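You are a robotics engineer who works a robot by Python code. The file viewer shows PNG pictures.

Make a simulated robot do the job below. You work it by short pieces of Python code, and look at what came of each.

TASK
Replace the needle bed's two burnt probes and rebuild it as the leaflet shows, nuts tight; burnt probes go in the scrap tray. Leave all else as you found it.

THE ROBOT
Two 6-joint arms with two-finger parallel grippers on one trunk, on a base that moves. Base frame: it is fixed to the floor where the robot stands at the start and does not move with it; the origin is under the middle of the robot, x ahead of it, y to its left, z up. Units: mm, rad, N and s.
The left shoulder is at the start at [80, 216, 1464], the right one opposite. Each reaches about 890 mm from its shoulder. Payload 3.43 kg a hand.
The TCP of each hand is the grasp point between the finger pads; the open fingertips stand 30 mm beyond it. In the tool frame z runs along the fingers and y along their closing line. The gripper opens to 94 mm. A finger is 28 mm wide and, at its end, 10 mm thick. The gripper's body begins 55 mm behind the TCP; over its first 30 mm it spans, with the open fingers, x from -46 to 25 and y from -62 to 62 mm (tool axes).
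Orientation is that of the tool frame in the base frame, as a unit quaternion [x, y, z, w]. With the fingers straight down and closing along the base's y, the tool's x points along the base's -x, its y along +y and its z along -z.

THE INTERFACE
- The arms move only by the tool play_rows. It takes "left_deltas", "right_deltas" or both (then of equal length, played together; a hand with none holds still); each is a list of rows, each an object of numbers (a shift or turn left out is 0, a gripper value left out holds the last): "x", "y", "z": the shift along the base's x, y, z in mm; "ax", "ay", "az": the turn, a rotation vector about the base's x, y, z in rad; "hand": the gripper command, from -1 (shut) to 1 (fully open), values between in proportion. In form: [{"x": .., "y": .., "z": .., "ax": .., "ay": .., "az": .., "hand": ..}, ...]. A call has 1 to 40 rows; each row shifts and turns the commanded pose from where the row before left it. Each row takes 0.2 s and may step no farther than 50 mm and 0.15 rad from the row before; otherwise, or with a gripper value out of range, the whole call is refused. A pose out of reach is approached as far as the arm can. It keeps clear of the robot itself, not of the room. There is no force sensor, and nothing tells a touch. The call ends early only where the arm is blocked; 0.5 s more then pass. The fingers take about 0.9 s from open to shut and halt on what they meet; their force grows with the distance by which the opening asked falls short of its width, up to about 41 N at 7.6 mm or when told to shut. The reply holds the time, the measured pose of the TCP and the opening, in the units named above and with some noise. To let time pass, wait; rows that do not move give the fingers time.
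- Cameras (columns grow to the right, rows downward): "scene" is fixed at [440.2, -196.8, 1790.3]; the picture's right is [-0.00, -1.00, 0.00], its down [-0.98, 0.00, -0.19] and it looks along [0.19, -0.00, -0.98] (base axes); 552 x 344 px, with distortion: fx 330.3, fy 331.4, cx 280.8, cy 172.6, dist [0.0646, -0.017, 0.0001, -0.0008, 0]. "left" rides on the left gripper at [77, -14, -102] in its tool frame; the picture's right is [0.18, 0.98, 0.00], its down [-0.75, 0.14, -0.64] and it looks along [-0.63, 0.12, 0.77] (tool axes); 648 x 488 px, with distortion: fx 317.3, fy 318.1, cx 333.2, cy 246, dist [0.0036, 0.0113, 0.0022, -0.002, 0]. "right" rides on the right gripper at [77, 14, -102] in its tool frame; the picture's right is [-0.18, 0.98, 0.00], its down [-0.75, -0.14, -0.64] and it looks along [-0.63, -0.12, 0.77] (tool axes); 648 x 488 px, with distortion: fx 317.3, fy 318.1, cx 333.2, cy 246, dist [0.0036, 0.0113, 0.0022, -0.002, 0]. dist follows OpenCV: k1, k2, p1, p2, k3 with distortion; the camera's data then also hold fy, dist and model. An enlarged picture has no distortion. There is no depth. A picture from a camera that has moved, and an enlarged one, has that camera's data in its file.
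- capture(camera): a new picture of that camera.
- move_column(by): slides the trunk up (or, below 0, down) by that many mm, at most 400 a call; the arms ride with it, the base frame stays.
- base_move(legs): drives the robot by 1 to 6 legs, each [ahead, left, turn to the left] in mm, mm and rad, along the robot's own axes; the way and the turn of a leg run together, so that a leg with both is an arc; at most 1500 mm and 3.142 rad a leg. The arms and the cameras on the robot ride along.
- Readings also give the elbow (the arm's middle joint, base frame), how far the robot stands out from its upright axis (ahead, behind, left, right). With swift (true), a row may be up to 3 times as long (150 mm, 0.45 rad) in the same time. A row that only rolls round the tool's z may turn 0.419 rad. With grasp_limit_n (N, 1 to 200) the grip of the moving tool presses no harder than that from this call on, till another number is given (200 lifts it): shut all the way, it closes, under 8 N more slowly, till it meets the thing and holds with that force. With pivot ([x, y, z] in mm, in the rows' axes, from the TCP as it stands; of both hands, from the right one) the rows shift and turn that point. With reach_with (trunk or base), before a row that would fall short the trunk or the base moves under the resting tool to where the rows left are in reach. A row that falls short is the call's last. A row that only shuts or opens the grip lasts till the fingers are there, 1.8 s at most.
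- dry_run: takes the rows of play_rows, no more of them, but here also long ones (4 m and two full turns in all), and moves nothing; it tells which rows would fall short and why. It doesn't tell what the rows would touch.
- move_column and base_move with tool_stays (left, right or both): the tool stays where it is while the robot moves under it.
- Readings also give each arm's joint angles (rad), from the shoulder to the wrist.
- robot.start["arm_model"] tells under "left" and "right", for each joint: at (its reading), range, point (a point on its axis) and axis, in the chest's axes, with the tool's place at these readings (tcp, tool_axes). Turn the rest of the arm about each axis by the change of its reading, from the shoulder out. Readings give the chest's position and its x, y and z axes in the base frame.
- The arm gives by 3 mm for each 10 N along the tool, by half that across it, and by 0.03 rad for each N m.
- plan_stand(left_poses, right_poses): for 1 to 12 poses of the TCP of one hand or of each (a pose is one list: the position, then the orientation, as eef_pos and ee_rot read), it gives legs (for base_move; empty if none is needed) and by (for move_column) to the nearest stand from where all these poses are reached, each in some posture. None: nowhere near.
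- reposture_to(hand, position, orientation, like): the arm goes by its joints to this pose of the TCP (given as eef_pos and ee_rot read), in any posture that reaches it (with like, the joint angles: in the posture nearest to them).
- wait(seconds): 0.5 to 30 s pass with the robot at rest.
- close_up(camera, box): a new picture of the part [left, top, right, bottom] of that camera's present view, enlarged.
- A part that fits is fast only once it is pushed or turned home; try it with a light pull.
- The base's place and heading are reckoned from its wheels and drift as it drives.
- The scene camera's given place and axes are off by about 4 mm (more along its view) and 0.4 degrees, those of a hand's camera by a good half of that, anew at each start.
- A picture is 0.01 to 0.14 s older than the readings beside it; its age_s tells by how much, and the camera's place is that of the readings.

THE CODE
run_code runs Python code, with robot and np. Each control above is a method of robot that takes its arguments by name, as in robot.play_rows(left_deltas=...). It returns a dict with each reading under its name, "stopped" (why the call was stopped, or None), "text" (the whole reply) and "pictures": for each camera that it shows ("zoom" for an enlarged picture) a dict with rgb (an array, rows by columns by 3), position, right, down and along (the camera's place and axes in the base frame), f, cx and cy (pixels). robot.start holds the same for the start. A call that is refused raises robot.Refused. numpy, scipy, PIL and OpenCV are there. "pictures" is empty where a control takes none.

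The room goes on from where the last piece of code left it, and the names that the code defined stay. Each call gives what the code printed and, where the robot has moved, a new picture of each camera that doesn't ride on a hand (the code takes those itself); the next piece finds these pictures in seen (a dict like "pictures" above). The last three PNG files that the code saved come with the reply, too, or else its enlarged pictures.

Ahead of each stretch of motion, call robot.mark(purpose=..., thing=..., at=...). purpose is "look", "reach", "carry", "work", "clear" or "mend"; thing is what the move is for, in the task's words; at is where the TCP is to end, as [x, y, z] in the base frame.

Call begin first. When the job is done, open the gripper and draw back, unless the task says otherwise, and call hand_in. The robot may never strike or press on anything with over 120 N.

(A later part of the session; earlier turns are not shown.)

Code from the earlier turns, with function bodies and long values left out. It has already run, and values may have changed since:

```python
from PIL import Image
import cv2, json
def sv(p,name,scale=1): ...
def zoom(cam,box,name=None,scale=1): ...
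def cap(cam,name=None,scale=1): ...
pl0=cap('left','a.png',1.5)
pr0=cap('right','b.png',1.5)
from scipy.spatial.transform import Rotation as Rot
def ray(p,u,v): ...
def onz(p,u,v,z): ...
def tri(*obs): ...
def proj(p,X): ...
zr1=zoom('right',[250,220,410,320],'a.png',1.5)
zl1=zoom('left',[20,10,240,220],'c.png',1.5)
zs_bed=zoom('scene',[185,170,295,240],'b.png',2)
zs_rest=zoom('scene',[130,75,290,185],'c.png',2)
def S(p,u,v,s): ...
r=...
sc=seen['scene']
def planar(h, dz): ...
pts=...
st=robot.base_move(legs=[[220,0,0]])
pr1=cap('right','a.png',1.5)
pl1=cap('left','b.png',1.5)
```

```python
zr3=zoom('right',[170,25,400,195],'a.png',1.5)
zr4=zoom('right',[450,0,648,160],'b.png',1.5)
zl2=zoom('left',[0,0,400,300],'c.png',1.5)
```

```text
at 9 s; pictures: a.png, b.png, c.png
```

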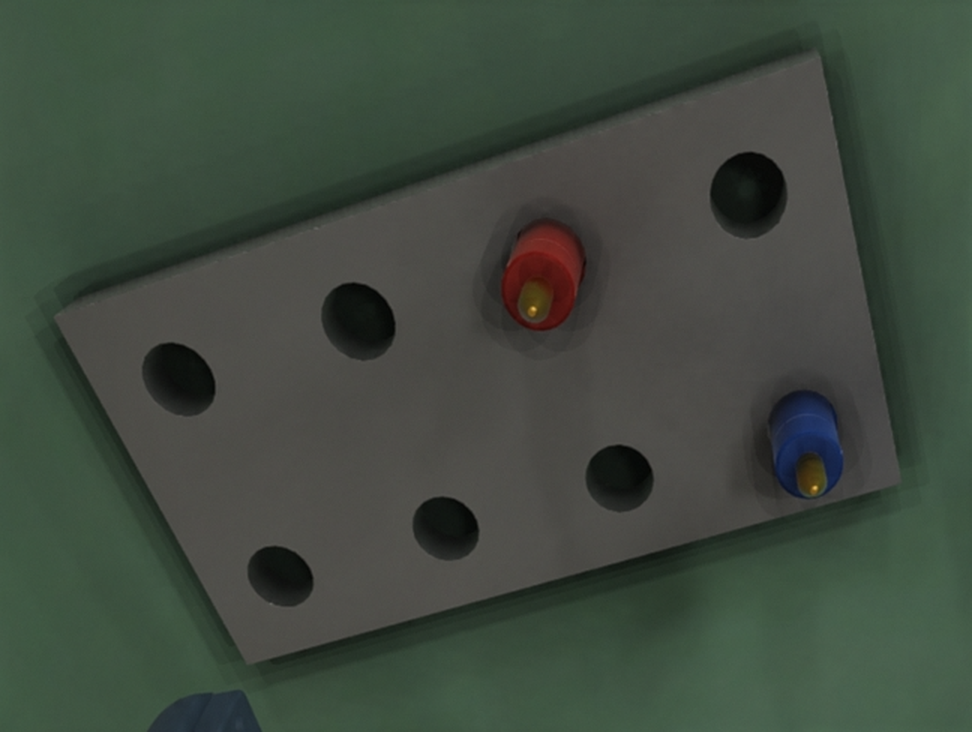

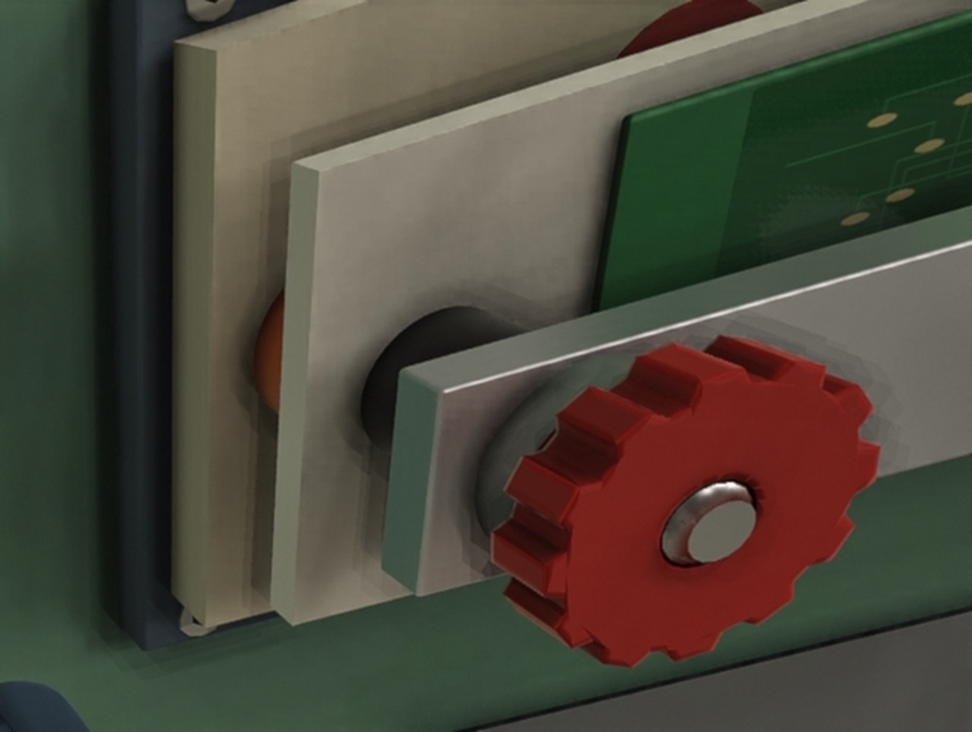

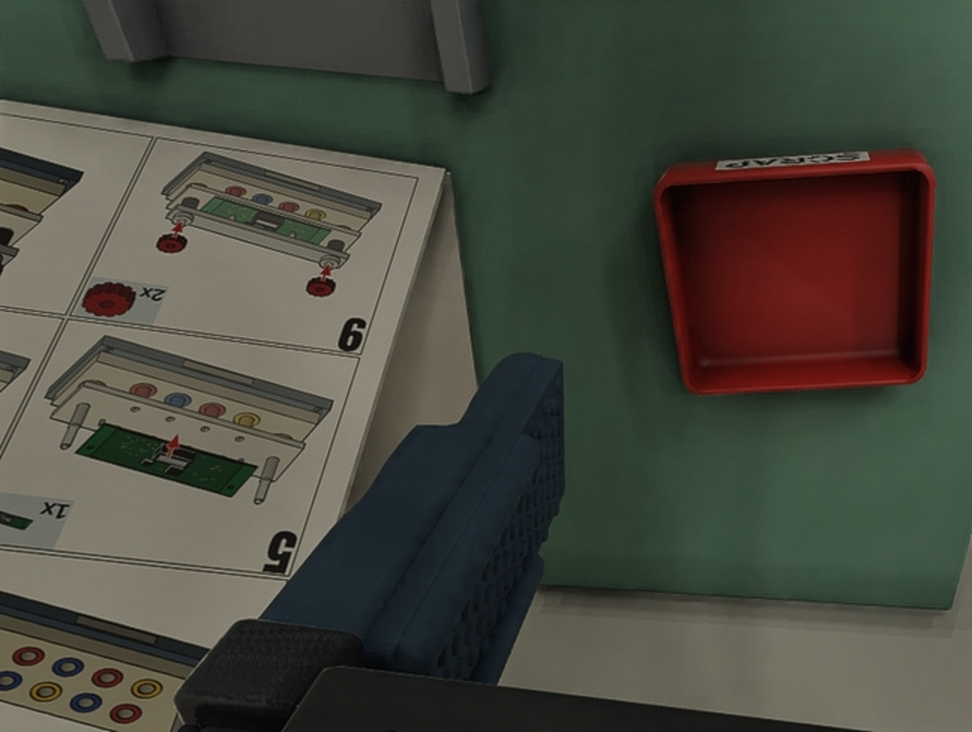

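```python
np.set_printoptions(precision=2,suppress=True,linewidth=170)
print('rack right-right')
for a,b in [((748,194),(748,308)),((358,321),(367,387)),((178,379),(187,425)),((820,55),(822,225)),((55,314),(76,384)),((532,313),(558,478))]:
    print(tri(S(zr3,*a,1.5),S(zr1,*b,1.5)))
print('bed right-scene')
for a,b in [((721,531),(824,287)),((319,170),(899,413)),((295,624),(882,205)),((630,117),(776,407)),((216,51),(913,461)),((204,627),(889,180)),((443,392),(890,341))]:
    print(tri(S(zr4,*a,1.5),S(zs_bed,*b,2)))
print('left-left')
print(tri(S(zl2,104,57,1.5),S(zl1,353,672,1.5)),tri(S(zl2,136,61,1.5),S(zl1,380,674,1.5)))
print('tray',tri(S(pl1,575,234,1.5),S(pl0,520,410,1.5)),tri(S(pl1,430,239,1.5),S(pl0,411,414,1.5)),tri(S(pl1,411,113,1.5),S(pl0,397,346,1.5)),tri(S(pl1,580,106,1.5),S(pl0,519,342,1.5)))
print('leaf',tri(S(zl2,447,169,1.5),S(zs_rest,594,224,2)),tri(S(zl2,289,575,1.5),(sc,211.5,54)),tri(S(pl1,105,540,1.5),(sc,203,19)))
print('rest L', tri(S(zl2,446,90,1.5),S(zs_rest,563,272,2)),tri(S(zl2,474,94,1.5),S(zs_rest,543,274,2)))
```

```text
rack right-right
(array([ 527.47, -267.7 ,  825.61]), [0.4979729499149952, 0.4979729499150822])
(array([ 535.03, -340.15,  824.78]), [0.6170275939280013, 0.617027593928089])
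(array([ 538.64, -376.41,  824.74]), [0.6081451599721804, 0.6081451599721469])
(array([ 509.88, -253.15,  826.08]), [0.34525996141805204, 0.3452599614181105])
(array([ 523.98, -393.5 ,  824.89]), [0.7491210341199912, 0.7491210341198936])
(array([ 531.59, -303.83,  857.08]), [0.6021864224801983, 0.6021864224803013])
bed right-scene
(array([ 540.97, -163.29,  941.59]), [1.3131979094097934, 1.313197909409967])
(array([ 513.73, -181.95,  889.02]), [2.3796756732634146, 2.3796756732634274])
(array([ 568.96, -176.69,  889.08]), [0.3801361079360266, 0.38013610793592384])
(array([ 515.44, -148.07,  886.64]), [2.1946353238151075, 2.194635323815044])
(array([ 503.06, -185.38,  864.23]), [3.081889998208522, 3.081889998208324])
(array([ 579.73, -177.95,  862.65]), [0.1729443700961286, 0.17294437009618746])
(array([ 529.77, -180.3 ,  921.12]), [2.1065507534860823, 2.10655075348621])
left-left
(array([ 808.85, -102.64,  839.41]), [0.6539374170709775, 0.6539374170708782]) (array([808.25, -92.96, 838.66]), [0.014193831420835233, 0.01419383142084527])
tray (array([871.14, 223.49, 843.51]), [0.8142593622516724, 0.8142593622516437]) (array([894.88, 116.79, 844.91]), [0.7819516592121041, 0.781951659212154]) (array([811.87,  98.03, 844.44]), [0.13260029294628492, 0.1326002929463281]) (array([787.88, 203.49, 844.16]), [0.47749893566976537, 0.47749893566978])
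leaf (array([833.33,   2.65, 804.81]), [0.6603651817699089, 0.6603651817699966]) (array([933.66,  -8.54, 963.42]), [1.6859000858507864, 1.6859000858509403]) (array([ 970.09,   -5.56, 1057.9 ]), [2.452681896187228, 2.452681896187171])
rest L (array([799.89,  12.62, 826.04]), [1.0506349747656163, 1.050634974765754]) (array([799.51,  22.63, 824.42]), [1.0310412752835152, 1.0310412752835887])
at 9 s; pictures: none, as the robot has not moved
```

```python
D=np.deg2rad
R0=np.array([[-1,0,0],[0,1,0],[0,0,-1.]])
def Rz(a): return Rot.from_rotvec([0,0,a]).as_matrix()
cmd={'left':dict(p=np.array([808.8,155.6,1080.6]),yaw=0.0,g=94.0),'right':dict(p=np.array([553.2,-282.6,981.3]),yaw=0.0,g=94.0)}
def g2h(g): return float(np.clip(2*g/94.0-1,-1,1))
def mkrows(hand,wps,v=38.,w=0.14,blend=25.,ease=True):
    c=cmd[hand]; P=[np.r_[c['p'],c['yaw'],c['g']]]
    for q in wps:
        l=P[-1].copy()
        if 'p' in q: l[:3]=q['p']
        if 'dp' in q: l[:3]+=np.array(q['dp'],float)
        if 'yaw' in q: l[3]=q['yaw']
        if 'g' in q: l[4]=q['g']
        P.append(l)
    vs=[q.get('v',v) for q in wps]; bl=[q.get('b',blend) for q in wps]
    pts=[P[0]]; vv=[vs[0]]
    for i in range(1,len(P)):
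        a,b=P[i-1],P[i]
        if i<len(P)-1:
            c2=P[i+1]; la=np.linalg.norm(b[:3]-a[:3]); lb=np.linalg.norm(c2[:3]-b[:3])
            fa=min(0.5,bl[i-1]/max(la,1e-6)); fb=min(0.5,bl[i-1]/max(lb,1e-6))
            s=b+(a-b)*fa; e=b+(c2-b)*fb; s0=pts[-1]
            for t in np.linspace(0,1,41)[1:]: pts.append(s0+(s-s0)*t); vv.append(vs[i-1])
            for t in np.linspace(0,1,21)[1:]: pts.append((1-t)**2*s+2*t*(1-t)*b+t*t*e); vv.append(vs[i-1]*(1-t)+vs[i]*t)
        else:
            s0=pts[-1]
            for t in np.linspace(0,1,41)[1:]: pts.append(s0+(b-s0)*t); vv.append(vs[i-1])
    pts=np.array(pts); d=np.diff(pts,axis=0)
    cost=np.maximum(np.maximum(np.linalg.norm(d[:,:3],axis=1)/np.array(vv[1:]),np.abs(d[:,3])/w),1e-9)
    s=np.r_[0,np.cumsum(cost)]; T=s[-1]
    n=max(1,int(np.ceil(T+(1.2 if ease and T>1 else 0))))
    wt=np.ones(n)
    if ease and n>=3: wt[0]=0.45; wt[-1]=0.35
    u=np.r_[0,np.cumsum(wt)]/wt.sum()*T
    Q=np.stack([np.interp(u,s,pts[:,k]) for k in range(5)],1); Q[-1]=P[-1]
    rows=[dict(x=float(b[0]-a[0]),y=float(b[1]-a[1]),z=float(b[2]-a[2]),az=float(b[3]-a[3]),hand=g2h(b[4])) for a,b in zip(Q[:-1],Q[1:])]
    return rows,P[-1]
def meas(hand,s=None):
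    s=s or st
    R=Rot.from_quat(s[hand+'_ee_rot']).as_matrix(); M=R@R0.T
    yaw=np.arctan2(M[1,0],M[0,0]); yaw+=2*np.pi*np.round((cmd[hand]['yaw']-yaw)/(2*np.pi))
    return np.array(s[hand+'_eef_pos']),yaw,R
def rep(hand):
    p,y,R=meas(hand); c=cmd[hand]
    print(f"{hand} t={st['t']} cmd {c['p']} yaw {np.rad2deg(c['yaw']):.2f} | meas-cmd {p-c['p']} dyaw {np.rad2deg(y-c['yaw']):.2f} tilt {R[:2,2]*1000} gap {st[hand+'_finger_gap']} q {st[hand+'_joint angles']} chest z {st['chest position'][2]}", ('STOPPED '+str(st['stopped'])) if st['stopped'] else '')
def play(hand,rows,quiet=False,**kw):
    global st
    for i in range(0,len(rows),40):
        ch=rows[i:i+40]
        st=robot.play_rows(**{hand+'_deltas':ch},**kw)
        c=cmd[hand]
        c['p']=c['p']+np.array([sum(r.get(k,0) for r in ch) for k in 'xyz']); c['yaw']+=sum(r.get('az',0) for r in ch)
        for r in ch:
            if 'hand' in r: c['g']=(r['hand']+1)*47
        if st['stopped']:
            print(st['text']); rep(hand)
            raise RuntimeError('stopped')
    if not quiet: rep(hand)
def go(hand,wps,v=38.,w=0.14,blend=25.,ease=True,**kw):
    rows,_=mkrows(hand,wps,v,w,blend,ease); play(hand,rows,**kw)
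PICS={}
def tag(p,hand,key):
    p['cmd']={k:(np.array(v) if k=='p' else v) for k,v in cmd[hand].items()}; p['meas']=meas(hand); p['hand']=hand; p['q']=list(st[hand+'_joint angles']); PICS[key]=p; return p
def shot(hand,key,name=None,scale=1.5):
    return tag(cap(hand,name,scale),hand,key)
def zshot(hand,key,X,half=60,name=None,scale=1.5):
    p=cap(hand); u,v=proj(p,X)[0] if len(X)==3 else X
    hw=half*4/3
    u=float(np.clip(u,hw,648-hw)); v=float(np.clip(v,half,488-half))
    return tag(zoom(hand,[u-hw,v-half,u+hw,v+half],name,scale),hand,key)
def camTCP(p,hand):
    # TCP pose implied by the camera's given place and the nominal mount
    sg=1 if hand=='right' else -1
    return None
tag(pr1,'right','r1'); tag(zr3,'right','zr3'); tag(zr4,'right','zr4'); tag(pl1,'left','l1')
robot.mark(purpose='reach',thing='right nut',at=[541,-163,955])
go('right',[dict(p=[548,-205,1003],yaw=D(-55),g=80)])
p=shot('right','r2','a.png'); print(p['position'])
go('right',[dict(p=[541,-163,995],yaw=D(-150),g=60)])
p=shot('right','r3','b.png'); print(p['position'])
```

```text
right t=11.9 cmd [ 548. -205. 1003.] yaw -55.00 | meas-cmd [  0.4 -11.5  -5.8] dyaw 5.97 tilt [ 2.81 -3.48] gap 81.0 q [-0.003, -0.169, 0.0, 2.187, -0.003, -2.014, 0.857] chest z 1463.7 
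[ 508.  -146.9 1099.8]
right t=15.5 cmd [ 541. -163.  995.] yaw -150.00 | meas-cmd [  0.5 -10.2  -2.8] dyaw 6.22 tilt [-3.21 -9.46] gap 65.0 q [-0.166, -0.18, 0.0, 2.173, -0.01, -1.998, 2.672] chest z 1463.7 
[ 612.2 -136.6 1093. ]
at 16 s; pictures: scene, a.png, b.png
```

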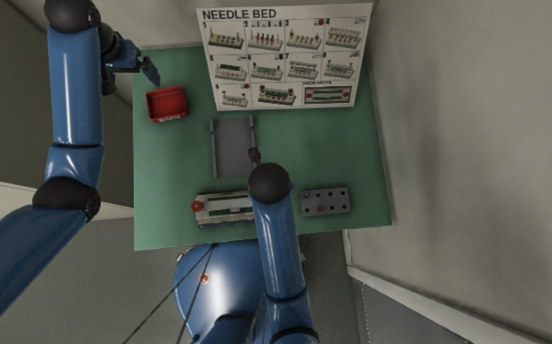

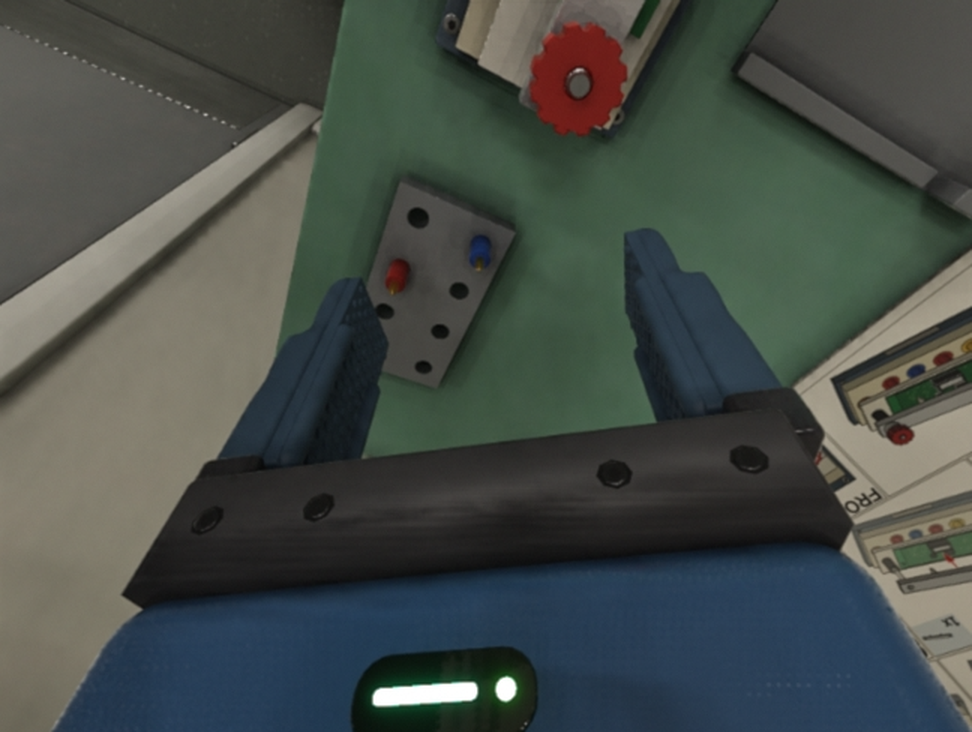

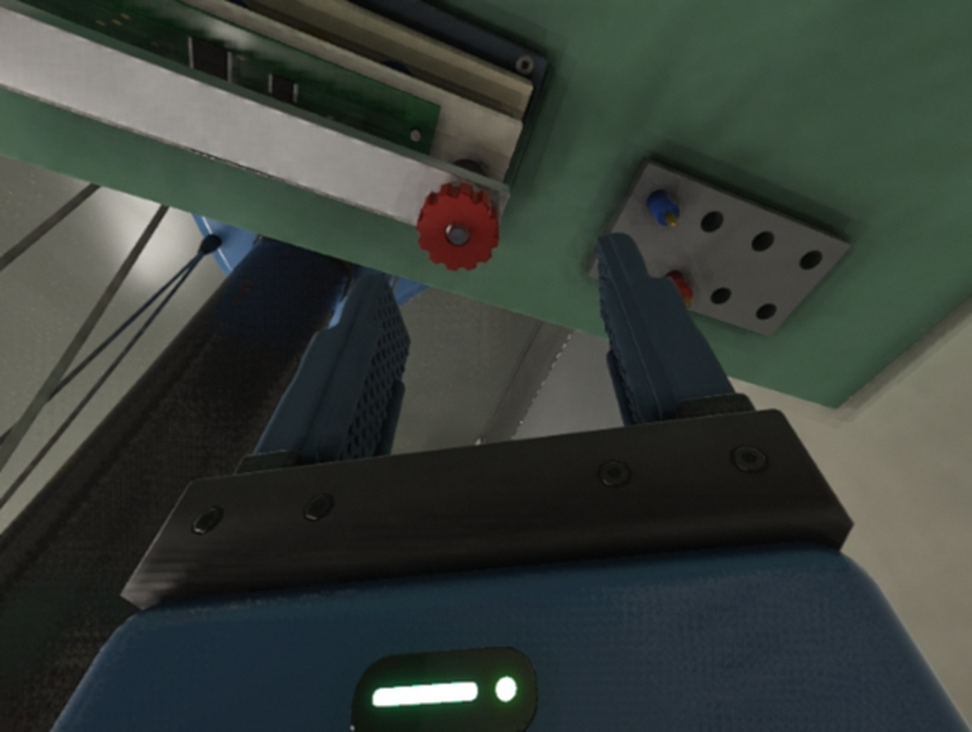

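```python
print(st['text']); print([k for k in st.keys()])
d=robot.dry_run(right_deltas=[dict(z=20),dict(z=20)]); print(d['text']); print({k:v for k,v in d.items() if k not in('text','pictures')})
zshot('right','zr5',[305,150],60,'a.png')
zshot('right','zr6',[485,165],75,'b.png')
```

```text
t: 15.5
left_eef_pos: [808.0, 156.6, 1080.1]
left_ee_rot: [0.001, 1.0, 0.001, 0.0]
left_finger_gap: 93.9
left_joint angles: [-0.11, 0.609, 0.0, 1.391, 0.0, -2.0, 0.11]
left_elbow: [504.9, 186.5, 1186.6]
right_eef_pos: [541.5, -173.2, 992.2]
right_ee_rot: [0.951, 0.311, -0.003, 0.004]
right_finger_gap: 65.0
right_joint angles: [-0.166, -0.18, 0.0, 2.173, -0.01, -1.998, 2.672]
right_elbow: [242.1, -222.6, 1098.2]
right joints allow a turn about the tool's z of: [0.175, -5.585]
trunk travel left (down, up): [-795.0, 45.0]
robot x, y, heading: [186.6, -0.9, 0.002]
stands out: [665.0, 346.0, 304.0, 305.0]
chest position: [190.6, 1.0, 1463.7]
chest axes: [[1.0, 0.0006, -0.0002], [-0.0006, 1.0, 0.0], [0.0002, 0.0, 1.0]]
['stopped', 'text', 't', 'left_eef_pos', 'left_ee_rot', 'left_finger_gap', 'left_joint angles', 'left_elbow', 'right_eef_pos', 'right_ee_rot', 'right_finger_gap', 'right_joint angles', 'right_elbow', "right joints allow a turn about the tool's z of", 'trunk travel left (down, up)', 'robot x, y, heading', 'stands out', 'chest position', 'chest axes', 'pictures']
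right hand would fall short: row 1, 2 (row 1: joint 5 at its end (1 is at the shoulder); short by 14.0 mm and 0.0 rad; no clear posture reaches the last pose from here; it does with the base -200.0 mm ahead and 0.0 to the left; it does with the tool turned by [0.157, -0.209, 0.0] rad about the base axes; with reach_with the robot looks for a place from which the rows are in reach)
{'stopped': None, 'right hand would fall short': 'row 1, 2 (row 1: joint 5 at its end (1 is at the shoulder); short by 14.0 mm and 0.0 rad; no clear posture reaches the last pose from here; it does with the base -200.0 mm ahead and 0.0 to the left; it does with the tool turned by [0.157, -0.209, 0.0] rad about the base axes; with reach_with the robot looks for a place from which the rows are in reach)'}
at 16 s; pictures: scene, a.png, b.png
```

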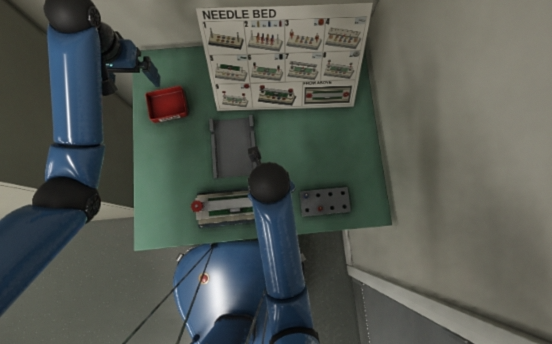

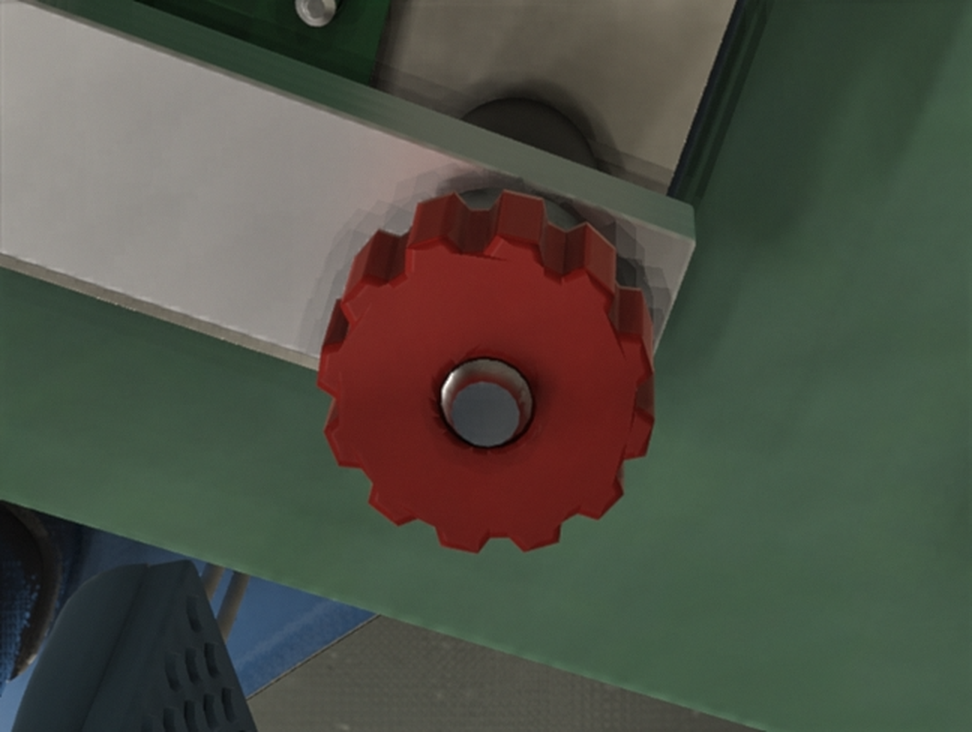

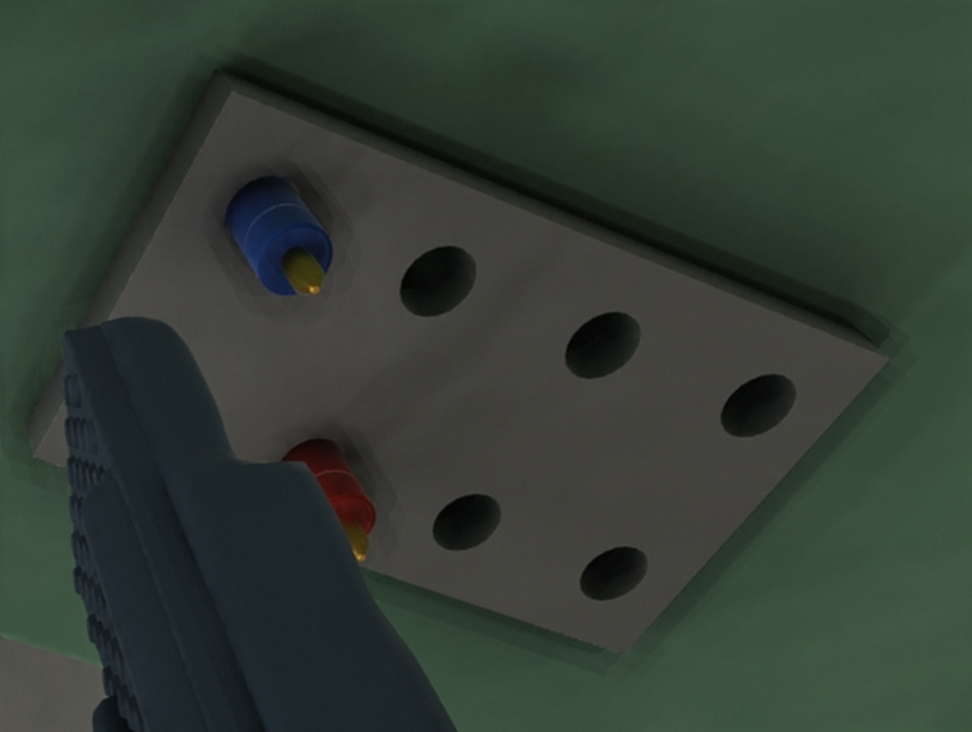

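```python
from scipy.optimize import least_squares
def nomM(hand):
    sg=1 if hand=='right' else -1; az=D(10.55)*sg; pt=D(40)
    al=np.array([-np.sin(pt)*np.cos(az),-np.sin(pt)*np.sin(az),np.cos(pt)]); rt=np.array([-np.sin(az),np.cos(az),0]); dn=np.cross(al,rt)
    return np.stack([rt,dn,al],1),np.array([77,14.34*sg,-102.])
def camR(p):
    R=np.stack([p['right'],p['down'],p['along']],1); U,_,Vt=np.linalg.svd(R); return U@Vt
def toolof(p,hand=None):
    hand=hand or p['hand']; Rm,tm=nomM(hand); Rt=camR(p)@Rm.T
    return np.array(p['position'])-Rt@tm,Rt
def yawof(R,near=0):
    M=R@R0.T; y=np.arctan2(M[1,0],M[0,0]); return y+2*np.pi*np.round((near-y)/(2*np.pi))
print(nomM('right')[0].T)
for k in ['r1','r2','r3','l1']:
    t,R=toolof(PICS[k]); m=PICS[k]['meas']; print(k,t,np.rad2deg(yawof(R)),R[:2,2]*1000,'| meas',m[0],np.rad2deg(m[1]),m[2][:2,2]*1000)
def nrm(p,u,v,s=1.5):
    o,d=ray(*S(p,u,v,s)); c=np.linalg.solve(np.stack([p['right'],p['down'],p['along']],1),d); return c[:2]/c[2]
pr0['hand']='right'; zr1['hand']='right'
OBS=[]  # (posekey, pic, name, xn, sigma)
POSE={}
def add(pk,pic,d,s=1.5,sig=2.0):
    POSE.setdefault(pk,pic)
    for n,uv in d.items(): OBS.append((pk,n,nrm(pic,*uv,s),np.hypot(sig/s/pic['f'],0.0004)))
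add('r0',zr1,dict(Hf1=(748,308),Hf3=(367,387),Hf4=(187,425),kFL=(822,225),kFR=(76,384),redtip=(558,478)))
add('r1',zr3,dict(Hf1=(748,194),Hf3=(358,321),Hf4=(178,379),kFL=(820,55),kFR=(55,314),redtip=(532,313),Hb2=(619,478),Hb3=(446,528),Hb4=(280,576),kBL=(901,484),kBR=(249,664),bluetip=(815,491)))
add('r1',zr4,dict(postR=(721,531),barFR=(443,392),barBR=(417,596),plFR=(319,170),plBR=(295,624)))
add('r2',PICS['r2'],dict(postR=(579,84),Hf1=(418,217),Hb2=(458,290),Hb3=(439,331),Hb4=(423,367),kBL=(515,231),kBR=(438,388)),sig=1.0)
add('r3',PICS['zr5'],dict(postR=(485,414),barBR=(696,242)))
add('r3',PICS['zr6'],dict(Hb2=(438,281),Hb3=(602,345),Hb4=(758,405),Hf3=(467,522),Hf4=(613,573),kBL=(232,92),kBR=(888,358),kFR=(622,653),kFL=(34,456),bluetip=(315,291),redtip=(361,559)))
add('r3',PICS['r3'],dict(plBR=(522,123)),sig=1.5)
CAL={'right':np.zeros(6),'left':np.zeros(6)}; PT={}; DP={}
def campose(pic,cal,dp=np.zeros(6)):
    t,R=toolof(pic); Rm,tm=nomM(pic['hand'])
    R=Rot.from_rotvec(dp[3:]).as_matrix()@R; t=t+dp[:3]
    return t+R@(tm+cal[:3]), R@Rot.from_rotvec(cal[3:]).as_matrix()@Rm
def BA(sp=0.5,sr=0.0015,verbose=True,extra=None):
    names=sorted({o[1] for o in OBS}); names=[n for n in names if len({o[0] for o in OBS if o[1]==n})>=2]
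    obs=[o for o in OBS if o[1] in names]; pks=list(POSE)
    X0=[]
    for n in names:
        A=np.zeros((3,3));b=np.zeros(3)
        for o in obs:
            if o[1]==n:
                c,R=campose(POSE[o[0]],CAL[POSE[o[0]]['hand']]); d=R@np.r_[o[2],1]; d/=np.linalg.norm(d); M=np.eye(3)-np.outer(d,d); A+=M;b+=M@c
        X0.append(np.linalg.solve(A,b))
    x0=np.r_[CAL['right'],CAL['left'],np.zeros(6*len(pks)),np.ravel(X0)]
    ip=np.array([pks.index(o[0]) for o in obs]); ix=np.array([names.index(o[1]) for o in obs]); xn=np.array([o[2] for o in obs]); sg=np.array([o[3] for o in obs])
    base=[toolof(POSE[k]) for k in pks]; nm={h:nomM(h) for h in CAL}; hs=[POSE[k]['hand'] for k in pks]
    SP=np.array([[3,3,1,.003,.003,.005] if k in('r0','l0') else [sp]*3+[sr]*3 for k in pks])
    def f(x):
        cal={'right':x[:6],'left':x[6:12]}; dp=x[12:12+6*len(pks)].reshape(-1,6); X=x[12+6*len(pks):].reshape(-1,3)
        Rc={h:Rot.from_rotvec(cal[h][3:]).as_matrix()@nm[h][0] for h in cal}; dR=Rot.from_rotvec(dp[:,3:]).as_matrix()
        C=[];RR=[]
        for i,(t,R) in enumerate(base):
            R=dR[i]@R; C.append(t+dp[i,:3]+R@(nm[hs[i]][1]+cal[hs[i]][:3])); RR.append(R@Rc[hs[i]])
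        C=np.array(C);RR=np.array(RR)
        c=np.einsum('nij,ni->nj',RR[ip],X[ix]-C[ip]); r=(c[:,:2]/c[:,2:]-xn)/sg[:,None]
        ex=extra(dict(zip(names,X))) if extra else []
        return np.r_[r.ravel(),(dp/SP).ravel(),x[:12]/np.array([2,2,2,.004,.004,.004]*2),ex]
    s=least_squares(f,x0,loss='soft_l1',f_scale=2.0,x_scale='jac'); x=s.x
    cov=np.linalg.inv(s.jac.T@s.jac); sd=np.sqrt(np.diag(cov))
    CAL['right']=x[:6].copy();CAL['left']=x[6:12].copy()
    for i,k in enumerate(pks): DP[k]=x[12+6*i:18+6*i].copy()
    for i,n in enumerate(names): PT[n]=x[12+6*len(pks)+3*i:][:3].copy()
    r=f(x)[:2*len(obs)].reshape(-1,2)
    if verbose:
        sc_=np.array([1,1,1,1e3,1e3,1e3])
        print('rms',np.sqrt((r**2).mean()),'worst',[(obs[i][0],obs[i][1],round(float(np.linalg.norm(r[i])),1)) for i in np.argsort(-np.linalg.norm(r,axis=1))[:5]])
        print('calR',CAL['right']*sc_,'sd',sd[:6]*sc_); print('calL',CAL['left']*sc_,'sd',sd[6:12]*sc_)
        for k in pks: print(' dp',k,DP[k]*sc_)
        for i,n in enumerate(names): print(' ',n,PT[n],'sd',sd[12+6*len(pks)+3*i:][:3])
BA()
```

```text
[[-0.18  0.98  0.  ]
 [-0.75 -0.14 -0.64]
 [-0.63 -0.12  0.77]]
r1 [ 553.95 -282.22  980.17] 0.04423216233024566 [-0.6  -1.36] | meas [ 552.9 -282.9  981.6] 0.11459140623778596 [ 0. -2.]
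r2 [ 547.79 -214.71  998.03] -49.14251728302706 [ 2.62 -1.9 ] | meas [ 548.4 -216.5  997.2] -49.03012098434305 [ 2.81 -3.48]
r3 [ 541.36 -171.49  991.49] -143.80950216747996 [-2.23 -9.79] | meas [ 541.5 -173.2  992.2] -143.7833517191029 [-3.21 -9.46]
l1 [ 809.24  155.04 1080.98] 0.12164553089341242 [-0.33  0.36] | meas [ 808.   156.6 1080.1] -0.11459140623778596 [0. 2.]
rms 0.3308107194111839 worst [('r2', 'Hb3', 1.1), ('r2', 'kBR', 1.1), ('r2', 'Hb2', 1.0), ('r2', 'kBL', 0.9), ('r3', 'plBR', 0.7)]
calR [ 2.58  1.55  0.01  1.57 -0.77 -3.14] sd [1.15 0.67 2.   1.75 2.67 4.11]
calL [-0.  0. -0. -0.  0. -0.] sd [2. 2. 2. 4. 4. 4.]
 dp r0 [ 1.87  0.3  -0.25  0.03  0.18  1.6 ]
 dp r1 [-0.71  0.11  0.35 -0.15  0.53  0.11]
 dp r2 [ 0.54 -0.37  0.06 -0.2  -1.03  0.58]
 dp r3 [ 0.05  0.24 -0.35  0.62  0.46 -0.47]
  Hb2 [ 567.18 -297.5   828.62] sd [0.61 1.03 3.62]
  Hb3 [ 570.8  -333.01  828.86] sd [0.71 1.39 3.65]
  Hb4 [ 574.59 -368.82  828.76] sd [0.83 1.78 3.68]
  Hf1 [ 523.76 -265.75  828.85] sd [0.77 0.73 3.59]
  Hf3 [ 531.25 -337.2   828.78] sd [0.82 1.39 3.61]
  Hf4 [ 534.88 -372.82  828.86] sd [0.91 1.77 3.64]
  barBR [ 555.94 -170.27  908.02] sd [0.5  0.64 2.84]
  bluetip [ 563.47 -261.51  860.83] sd [0.52 0.68 3.26]
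  kBL [ 577.66 -244.32  828.99] sd [0.51 0.58 3.6 ]
  kBR [ 591.99 -382.19  829.31] sd [0.92 1.94 3.68]
  kFL [ 506.45 -251.48  829.04] sd [0.83 0.64 3.55]
  kFR [ 520.62 -389.82  828.93] sd [1.02 1.96 3.64]
  plBR [ 573.65 -167.61  872.94] sd [0.58 0.75 3.21]
  postR [ 542.6  -155.73  933.22] sd [0.57 0.75 2.65]
  redtip [ 527.54 -301.29  860.73] sd [0.74 1.02 3.28]
at 16 s; pictures: none, as the robot has not moved
```

```python
def fix(pic,pk=None,dp=None):
    # picture with calibrated pose
    q=dict(pic); c,R=campose(pic,CAL[pic['hand']],dp if dp is not None else (DP[pk] if pk else np.zeros(6)))
    q['position']=c; q['right'],q['down'],q['along']=R.T; return q
def circ(c,r,n=72):
    a=np.linspace(0,2*np.pi,n); return np.stack([c[0]+r*np.cos(a),c[1]+r*np.sin(a),np.full(n,c[2])],1)
def overlay(pic,curves,name,scale=1.5,pts=(),gain=1.0):
    im=np.array(Image.fromarray(pic['rgb']).resize((int(pic['rgb'].shape[1]*scale),int(pic['rgb'].shape[0]*scale)),Image.LANCZOS))
    im=np.clip(im.astype(float)*gain,0,255).astype(np.uint8)
    cols=[(0,255,0),(0,255,255),(255,255,0),(255,0,255),(255,128,0),(80,160,255)]
    for i,c in enumerate(curves):
        uv=(proj(pic,c)+0.5)*scale-0.5
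        cv2.polylines(im,[np.round(np.clip(uv,-1e5,1e5)*16).astype(np.int32)],False,cols[i%6],1,cv2.LINE_AA,4)
    for X in pts:
        uv=(proj(pic,X)[0]+0.5)*scale-0.5; cv2.drawMarker(im,(int(round(uv[0])),int(round(uv[1]))),(255,255,0),cv2.MARKER_CROSS,12,1)
    Image.fromarray(im).save(name)
def vz(pic,uv,xy,s=1.5):
    # height at which the ray passes nearest to the vertical line through xy
    o,d=ray(*S(pic,*uv,s)); t=np.dot(np.array(xy[:2])-o[:2],d[:2])/np.dot(d[:2],d[:2]); X=o+t*d; return X[2],float(np.linalg.norm(X[:2]-xy[:2]))
a=fix(PICS['zr5'],'r3'); b=fix(zr4,'r1'); P=PT['postR']
print('nut top by hole centre',vz(a,(487,402),P),vz(b,(710,523),P))
print('bar bottom',vz(a,(694,207),PT['barBR']),vz(b,(384,565),PT['barBR']))
print('plate bottom',vz(b,(272,609),PT['plBR']))
zt=930.5
overlay(a,[circ([P[0],P[1],zt],17),circ([P[0],P[1],zt-12],17),circ([P[0],P[1],908],12),circ([P[0],P[1],873],11)],'a.png')
overlay(b,[circ([P[0],P[1],zt],17),circ([P[0],P[1],zt-12],17),circ([P[0],P[1],908],12),circ([P[0],P[1],873],11)],'b.png')
def crop(p,box,s): return Image.fromarray(p['rgb']).crop(box).resize(((box[2]-box[0])*s,(box[3]-box[1])*s),Image.BICUBIC)
W=Image.new('RGB',(1200,960))
for i,k in enumerate(['r1','r2','r3']):
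    W.paste(crop(PICS[k],(180,170,290,250),4),(0,320*i)); W.paste(crop(PICS[k],(380,140,490,220),4),(500,320*i))
W.point(lambda x:min(255,x*2)).save('c.png')
```

```text
nut top by hole centre (np.float64(930.9639086650061), 0.04052256653337768) (np.float64(931.1977502338314), 0.11013271792296679)
bar bottom (np.float64(898.5822515822701), 0.010346929928584351) (np.float64(898.580798117813), 0.4853454178269946)
plate bottom (np.float64(865.8194845485427), 0.4990778196030787)
at 16 s; pictures: a.png, b.png, c.png
```

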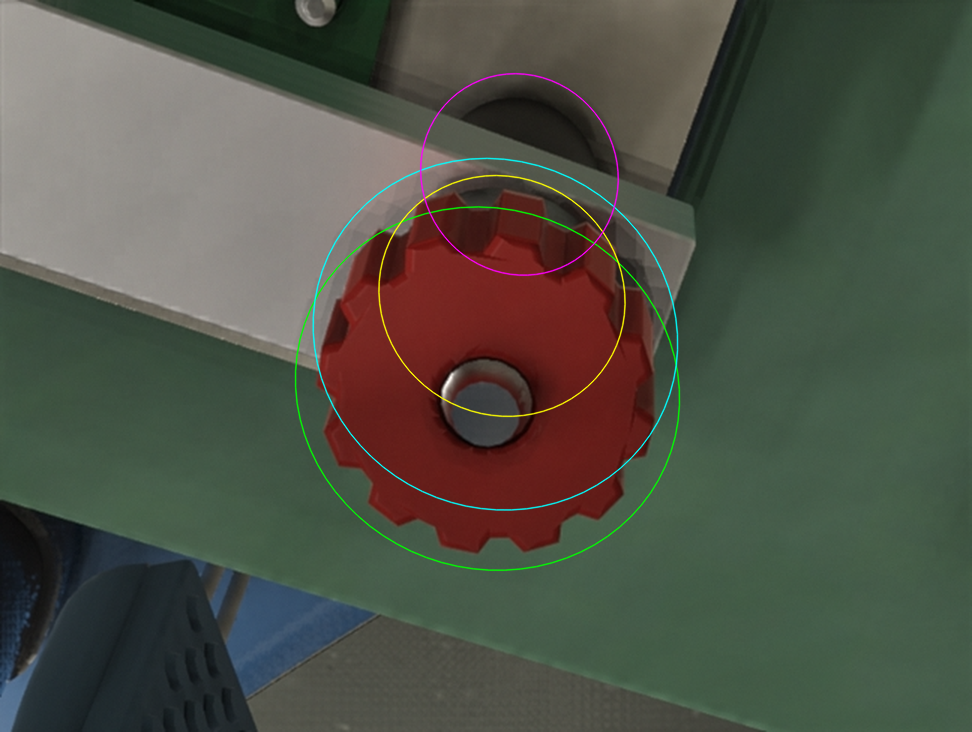

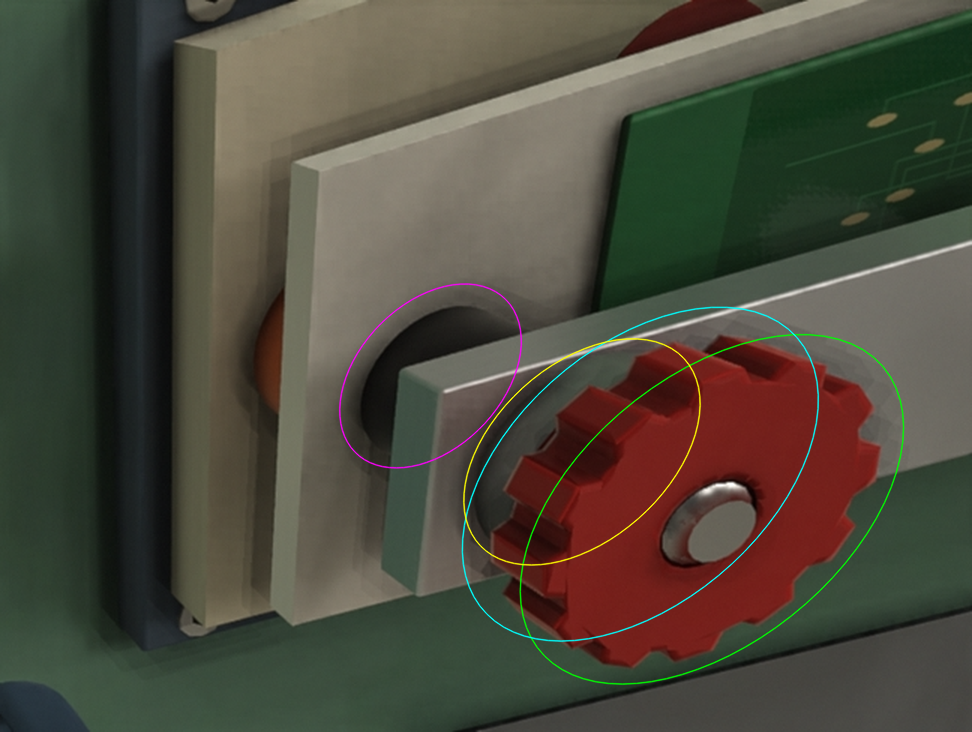

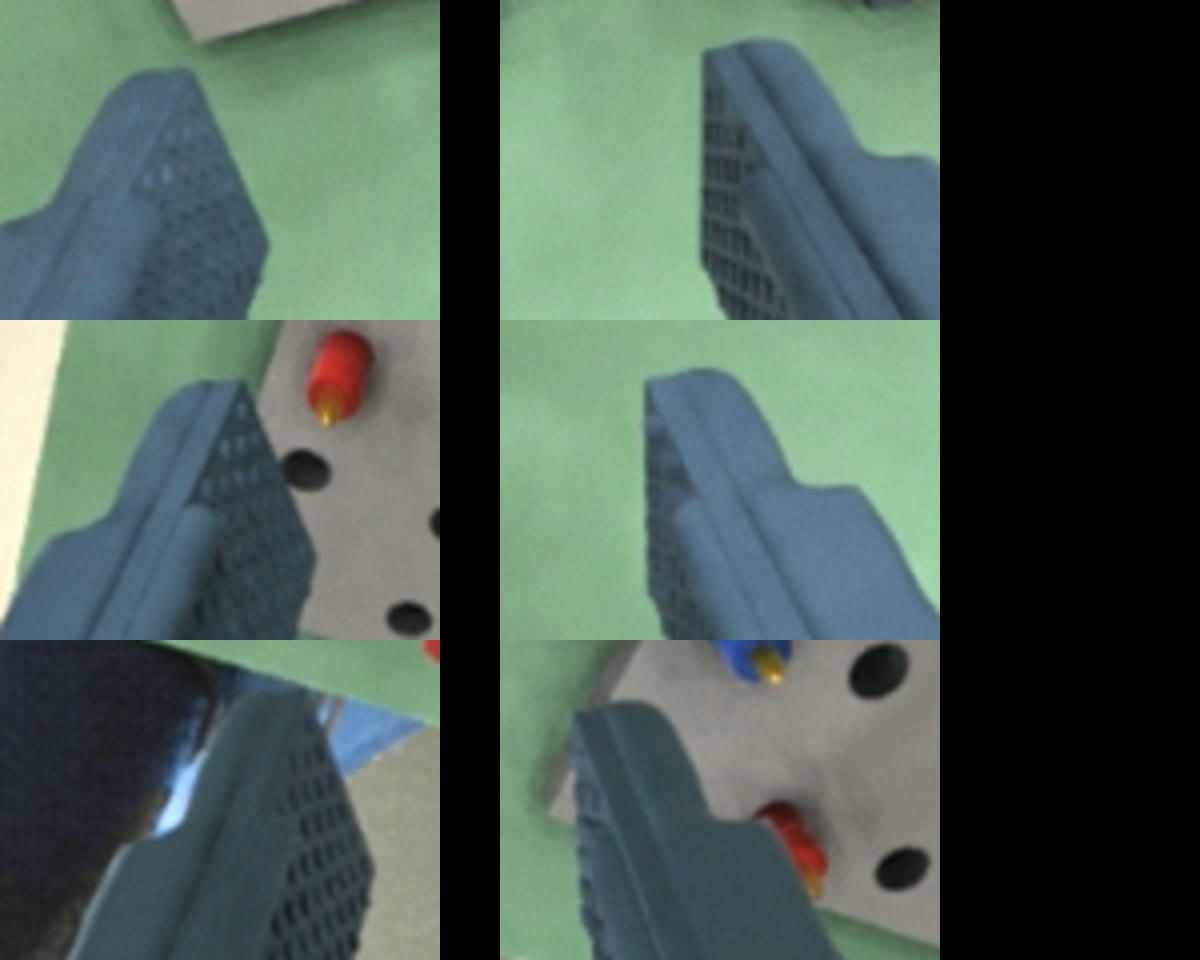

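```python
def toolray(pic,u,v,s=1.5):
    h=pic['hand']; Rm,tm=nomM(h); cal=CAL[h]; d=Rot.from_rotvec(cal[3:]).as_matrix()@Rm@np.r_[nrm(pic,u,v,s),1]
    return tm+cal[:3],d/np.linalg.norm(d)
def toolpt(pic,uv,ax,val,s=1.5):
    o,d=toolray(pic,*uv,s); return o+d*(val-o[ax])/d[ax]
for k,gap,i,c in [('r1',94.3,0,[(192,69),(269,245),(703,52),(701,261)]),('r2',81,1,[(241,381),(317,555),(644,383),(647,592)]),('r3',65,2,[(304,688),(375,868),(572,712),(578,925)])]:
    for j,(u,v) in enumerate(c):
        uv=((u+.5)/4-.5+180,(v-320*i+.5)/4-.5+170) if j<2 else ((u-500+.5)/4-.5+380,(v-320*i+.5)/4-.5+140)
        print(k,j,toolpt(PICS[k],uv,1,gap/2*(-1 if j<2 else 1),1),toolpt(PICS[k],uv,2,30,1))
```

```text
r1 0 [ 14.27 -47.15  31.39] [ 14.95 -46.49  30.  ]
r1 1 [-11.94 -47.15  30.86] [-11.35 -46.74  30.  ]
r1 2 [14.89 47.15 30.48] [15.12 47.04 30.  ]
r1 3 [-12.16  47.15  30.02] [-12.15  47.15  30.  ]
r2 0 [ 14.89 -40.5   30.08] [ 14.93 -40.46  30.  ]
r2 1 [-11.63 -40.5   31.04] [-10.92 -40.06  30.  ]
r2 2 [15.47 40.5  29.03] [14.99 40.68 30.  ]
r2 3 [-12.21  40.5   29.45] [-12.59  40.6   30.  ]
r3 0 [ 15.46 -32.5   29.55] [ 15.23 -32.67  30.  ]
r3 1 [-11.5  -32.5   30.46] [-11.18 -32.33  30.  ]
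r3 2 [16.68 32.5  27.26] [15.35 32.85 30.  ]
r3 3 [-15.16  32.5   33.08] [-13.    32.12  30.  ]
at 16 s; pictures: none, as the robot has not moved
```

```python
def mkrows2(hand,wps,v=38.,w=0.14,blend=25.,ease=True,g=None,gat=0.0,tilt=None):
    rows,_=mkrows(hand,wps,v,w,blend,ease)
    for r in rows: r.pop('hand')
    if g is not None: rows[min(len(rows)-1,int(gat*len(rows)))]['hand']=g2h(g)
    if tilt is not None:
        rows[-1]['ax']=float(-tilt[1]); rows[-1]['ay']=float(tilt[0])
    return rows
def play(hand,rows,quiet=False,dry=True,**kw):
    global st
    for i in range(0,len(rows),40):
        ch=rows[i:i+40]
        if dry:
            d=robot.dry_run(**{hand+'_deltas':ch})
            if 'would fall short' in d['text']: print(d['text']); raise RuntimeError('dry run short')
        st=robot.play_rows(**{hand+'_deltas':ch},**kw)
        c=cmd[hand]
        c['p']=c['p']+np.array([sum(r.get(k,0) for r in ch) for k in 'xyz']); c['yaw']+=sum(r.get('az',0) for r in ch)
        for r in ch:
            if 'hand' in r: c['g']=(r['hand']+1)*47
        new=[k for k in st if k not in KNOWN and 'allow a turn' not in k]
        for k in new: print('NOTE',k,st[k])
        if st['stopped'] or 'short' in st['text']:
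            print(st['text']); rep(hand)
            raise RuntimeError('stopped')
    if not quiet: rep(hand)
KNOWN=set(st.keys())
def go(hand,wps,v=38.,w=0.14,blend=25.,ease=True,g=None,gat=0.0,tilt=None,**kw):
    play(hand,mkrows2(hand,wps,v,w,blend,ease,g,gat,tilt),**kw)
def tool(hand):
    p=cap(hand); t,R=toolof(p,hand); return t,yawof(R,cmd[hand]['yaw']),R
def rep(hand):
    p,y,R=meas(hand); c=cmd[hand]; t,y2,R2=tool(hand)
    print(f"{hand} t={st['t']} cmd {c['p']} yaw {np.rad2deg(c['yaw']):.2f} | cam-cmd {t-c['p']} dyaw {np.rad2deg(y2-c['yaw']):.2f} tilt {R2[:2,2]*1000} | eef-cmd {p-c['p']} {np.rad2deg(y-c['yaw']):.2f} gap {st[hand+'_finger_gap']} q {st[hand+'_joint angles']} chest {st['chest position'][2]}")
a=fix(PICS['zr5'],'r3'); P=PT['postR']
for uv in [(519,243),(540,547),(459,550),(434,245)]:
    X=onz(*S(a,*uv,1.5),931); print(np.linalg.norm(X[:2]-P[:2]),np.rad2deg(np.arctan2(X[1]-P[1],X[0]-P[0]))%30)
t,y,R=tool('right'); cmd['right']['p']=t.copy(); cmd['right']['yaw']=y
robot.mark(purpose='reach',thing='right nut',at=[542.6,-155.7,950])
go('right',[dict(p=[542.6,-155.7,975],yaw=D(-146)),dict(p=[542.6,-155.7,950.5])],v=15,blend=10,g=52,tilt=(-0.003,-0.004))
shot('right','r4','a.png'); z=zshot('right','zr7',P,70)
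overlay(fix(z),[circ([P[0],P[1],931],15),circ([P[0],P[1],919],15),circ(P,3)],'b.png')
```

```text
14.547116357298927 12.07605440368541
14.904602772794407 11.762014497630219
15.029771650304426 12.373979905062782
14.457855211788507 10.58445985550324
right t=17.0 cmd [ 542.6 -155.7  950.5] yaw -146.00 | cam-cmd [ 1.95  0.92 -0.98] dyaw -0.28 tilt [1.57 2.33] | eef-cmd [ 1.6  0.5 -1.4] -0.28 gap 52.1 q [-0.213, -0.199, 0.0, 2.054, 0.002, -1.855, 2.766] chest 1463.7
at 17 s; pictures: scene, a.png, b.png
```

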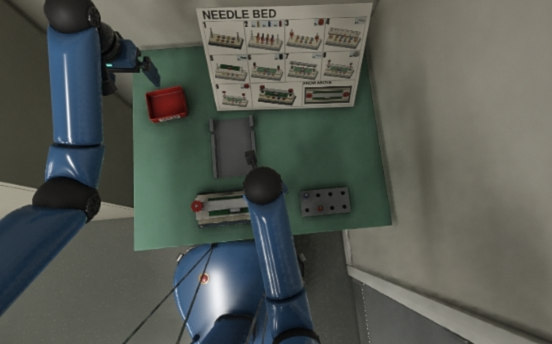

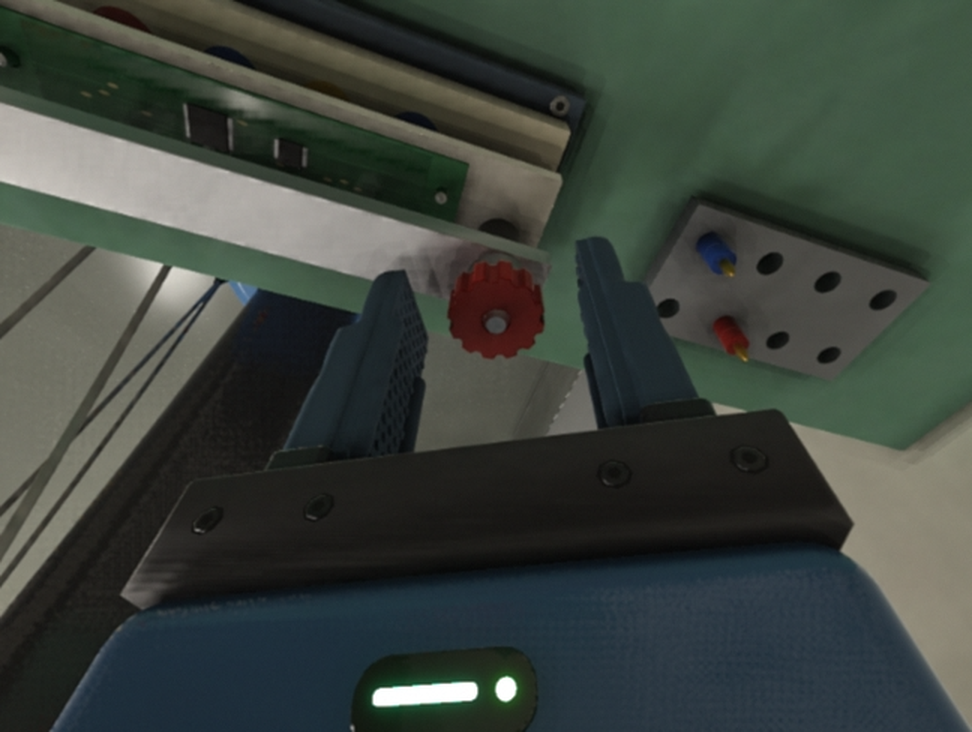

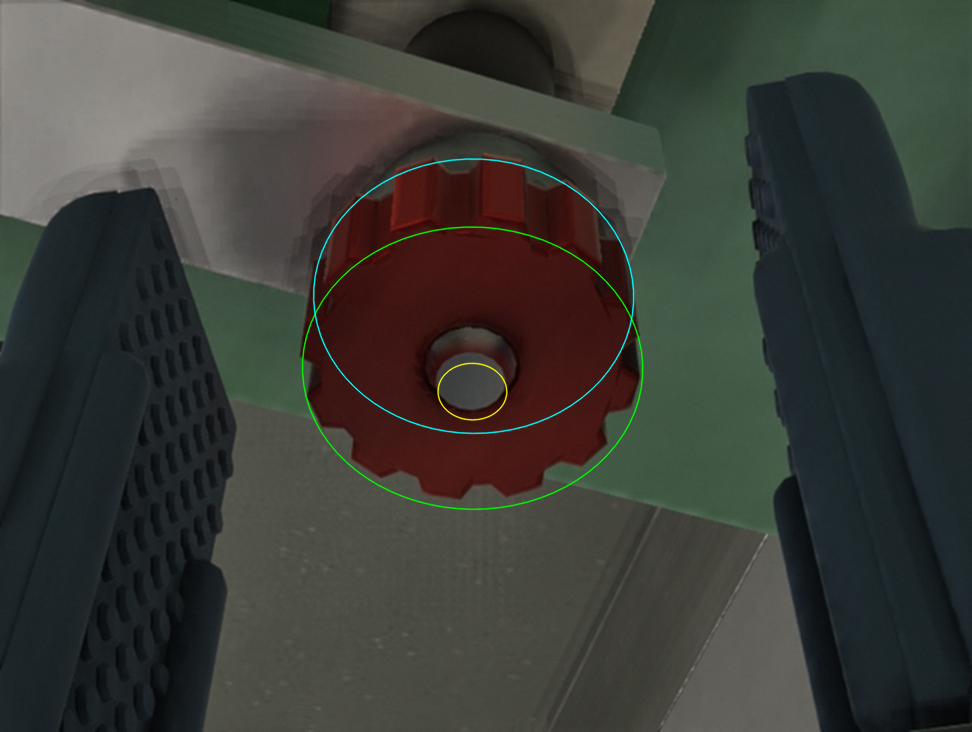

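```python
z=zshot('right','zr8',[530,195],75,'a.png')
z=zshot('right','zr9',[320,110],70,'b.png')
z=zshot('right','zr10',[120,70],70,'c.png')
```

```text
at 17 s; pictures: a.png, b.png, c.png
```

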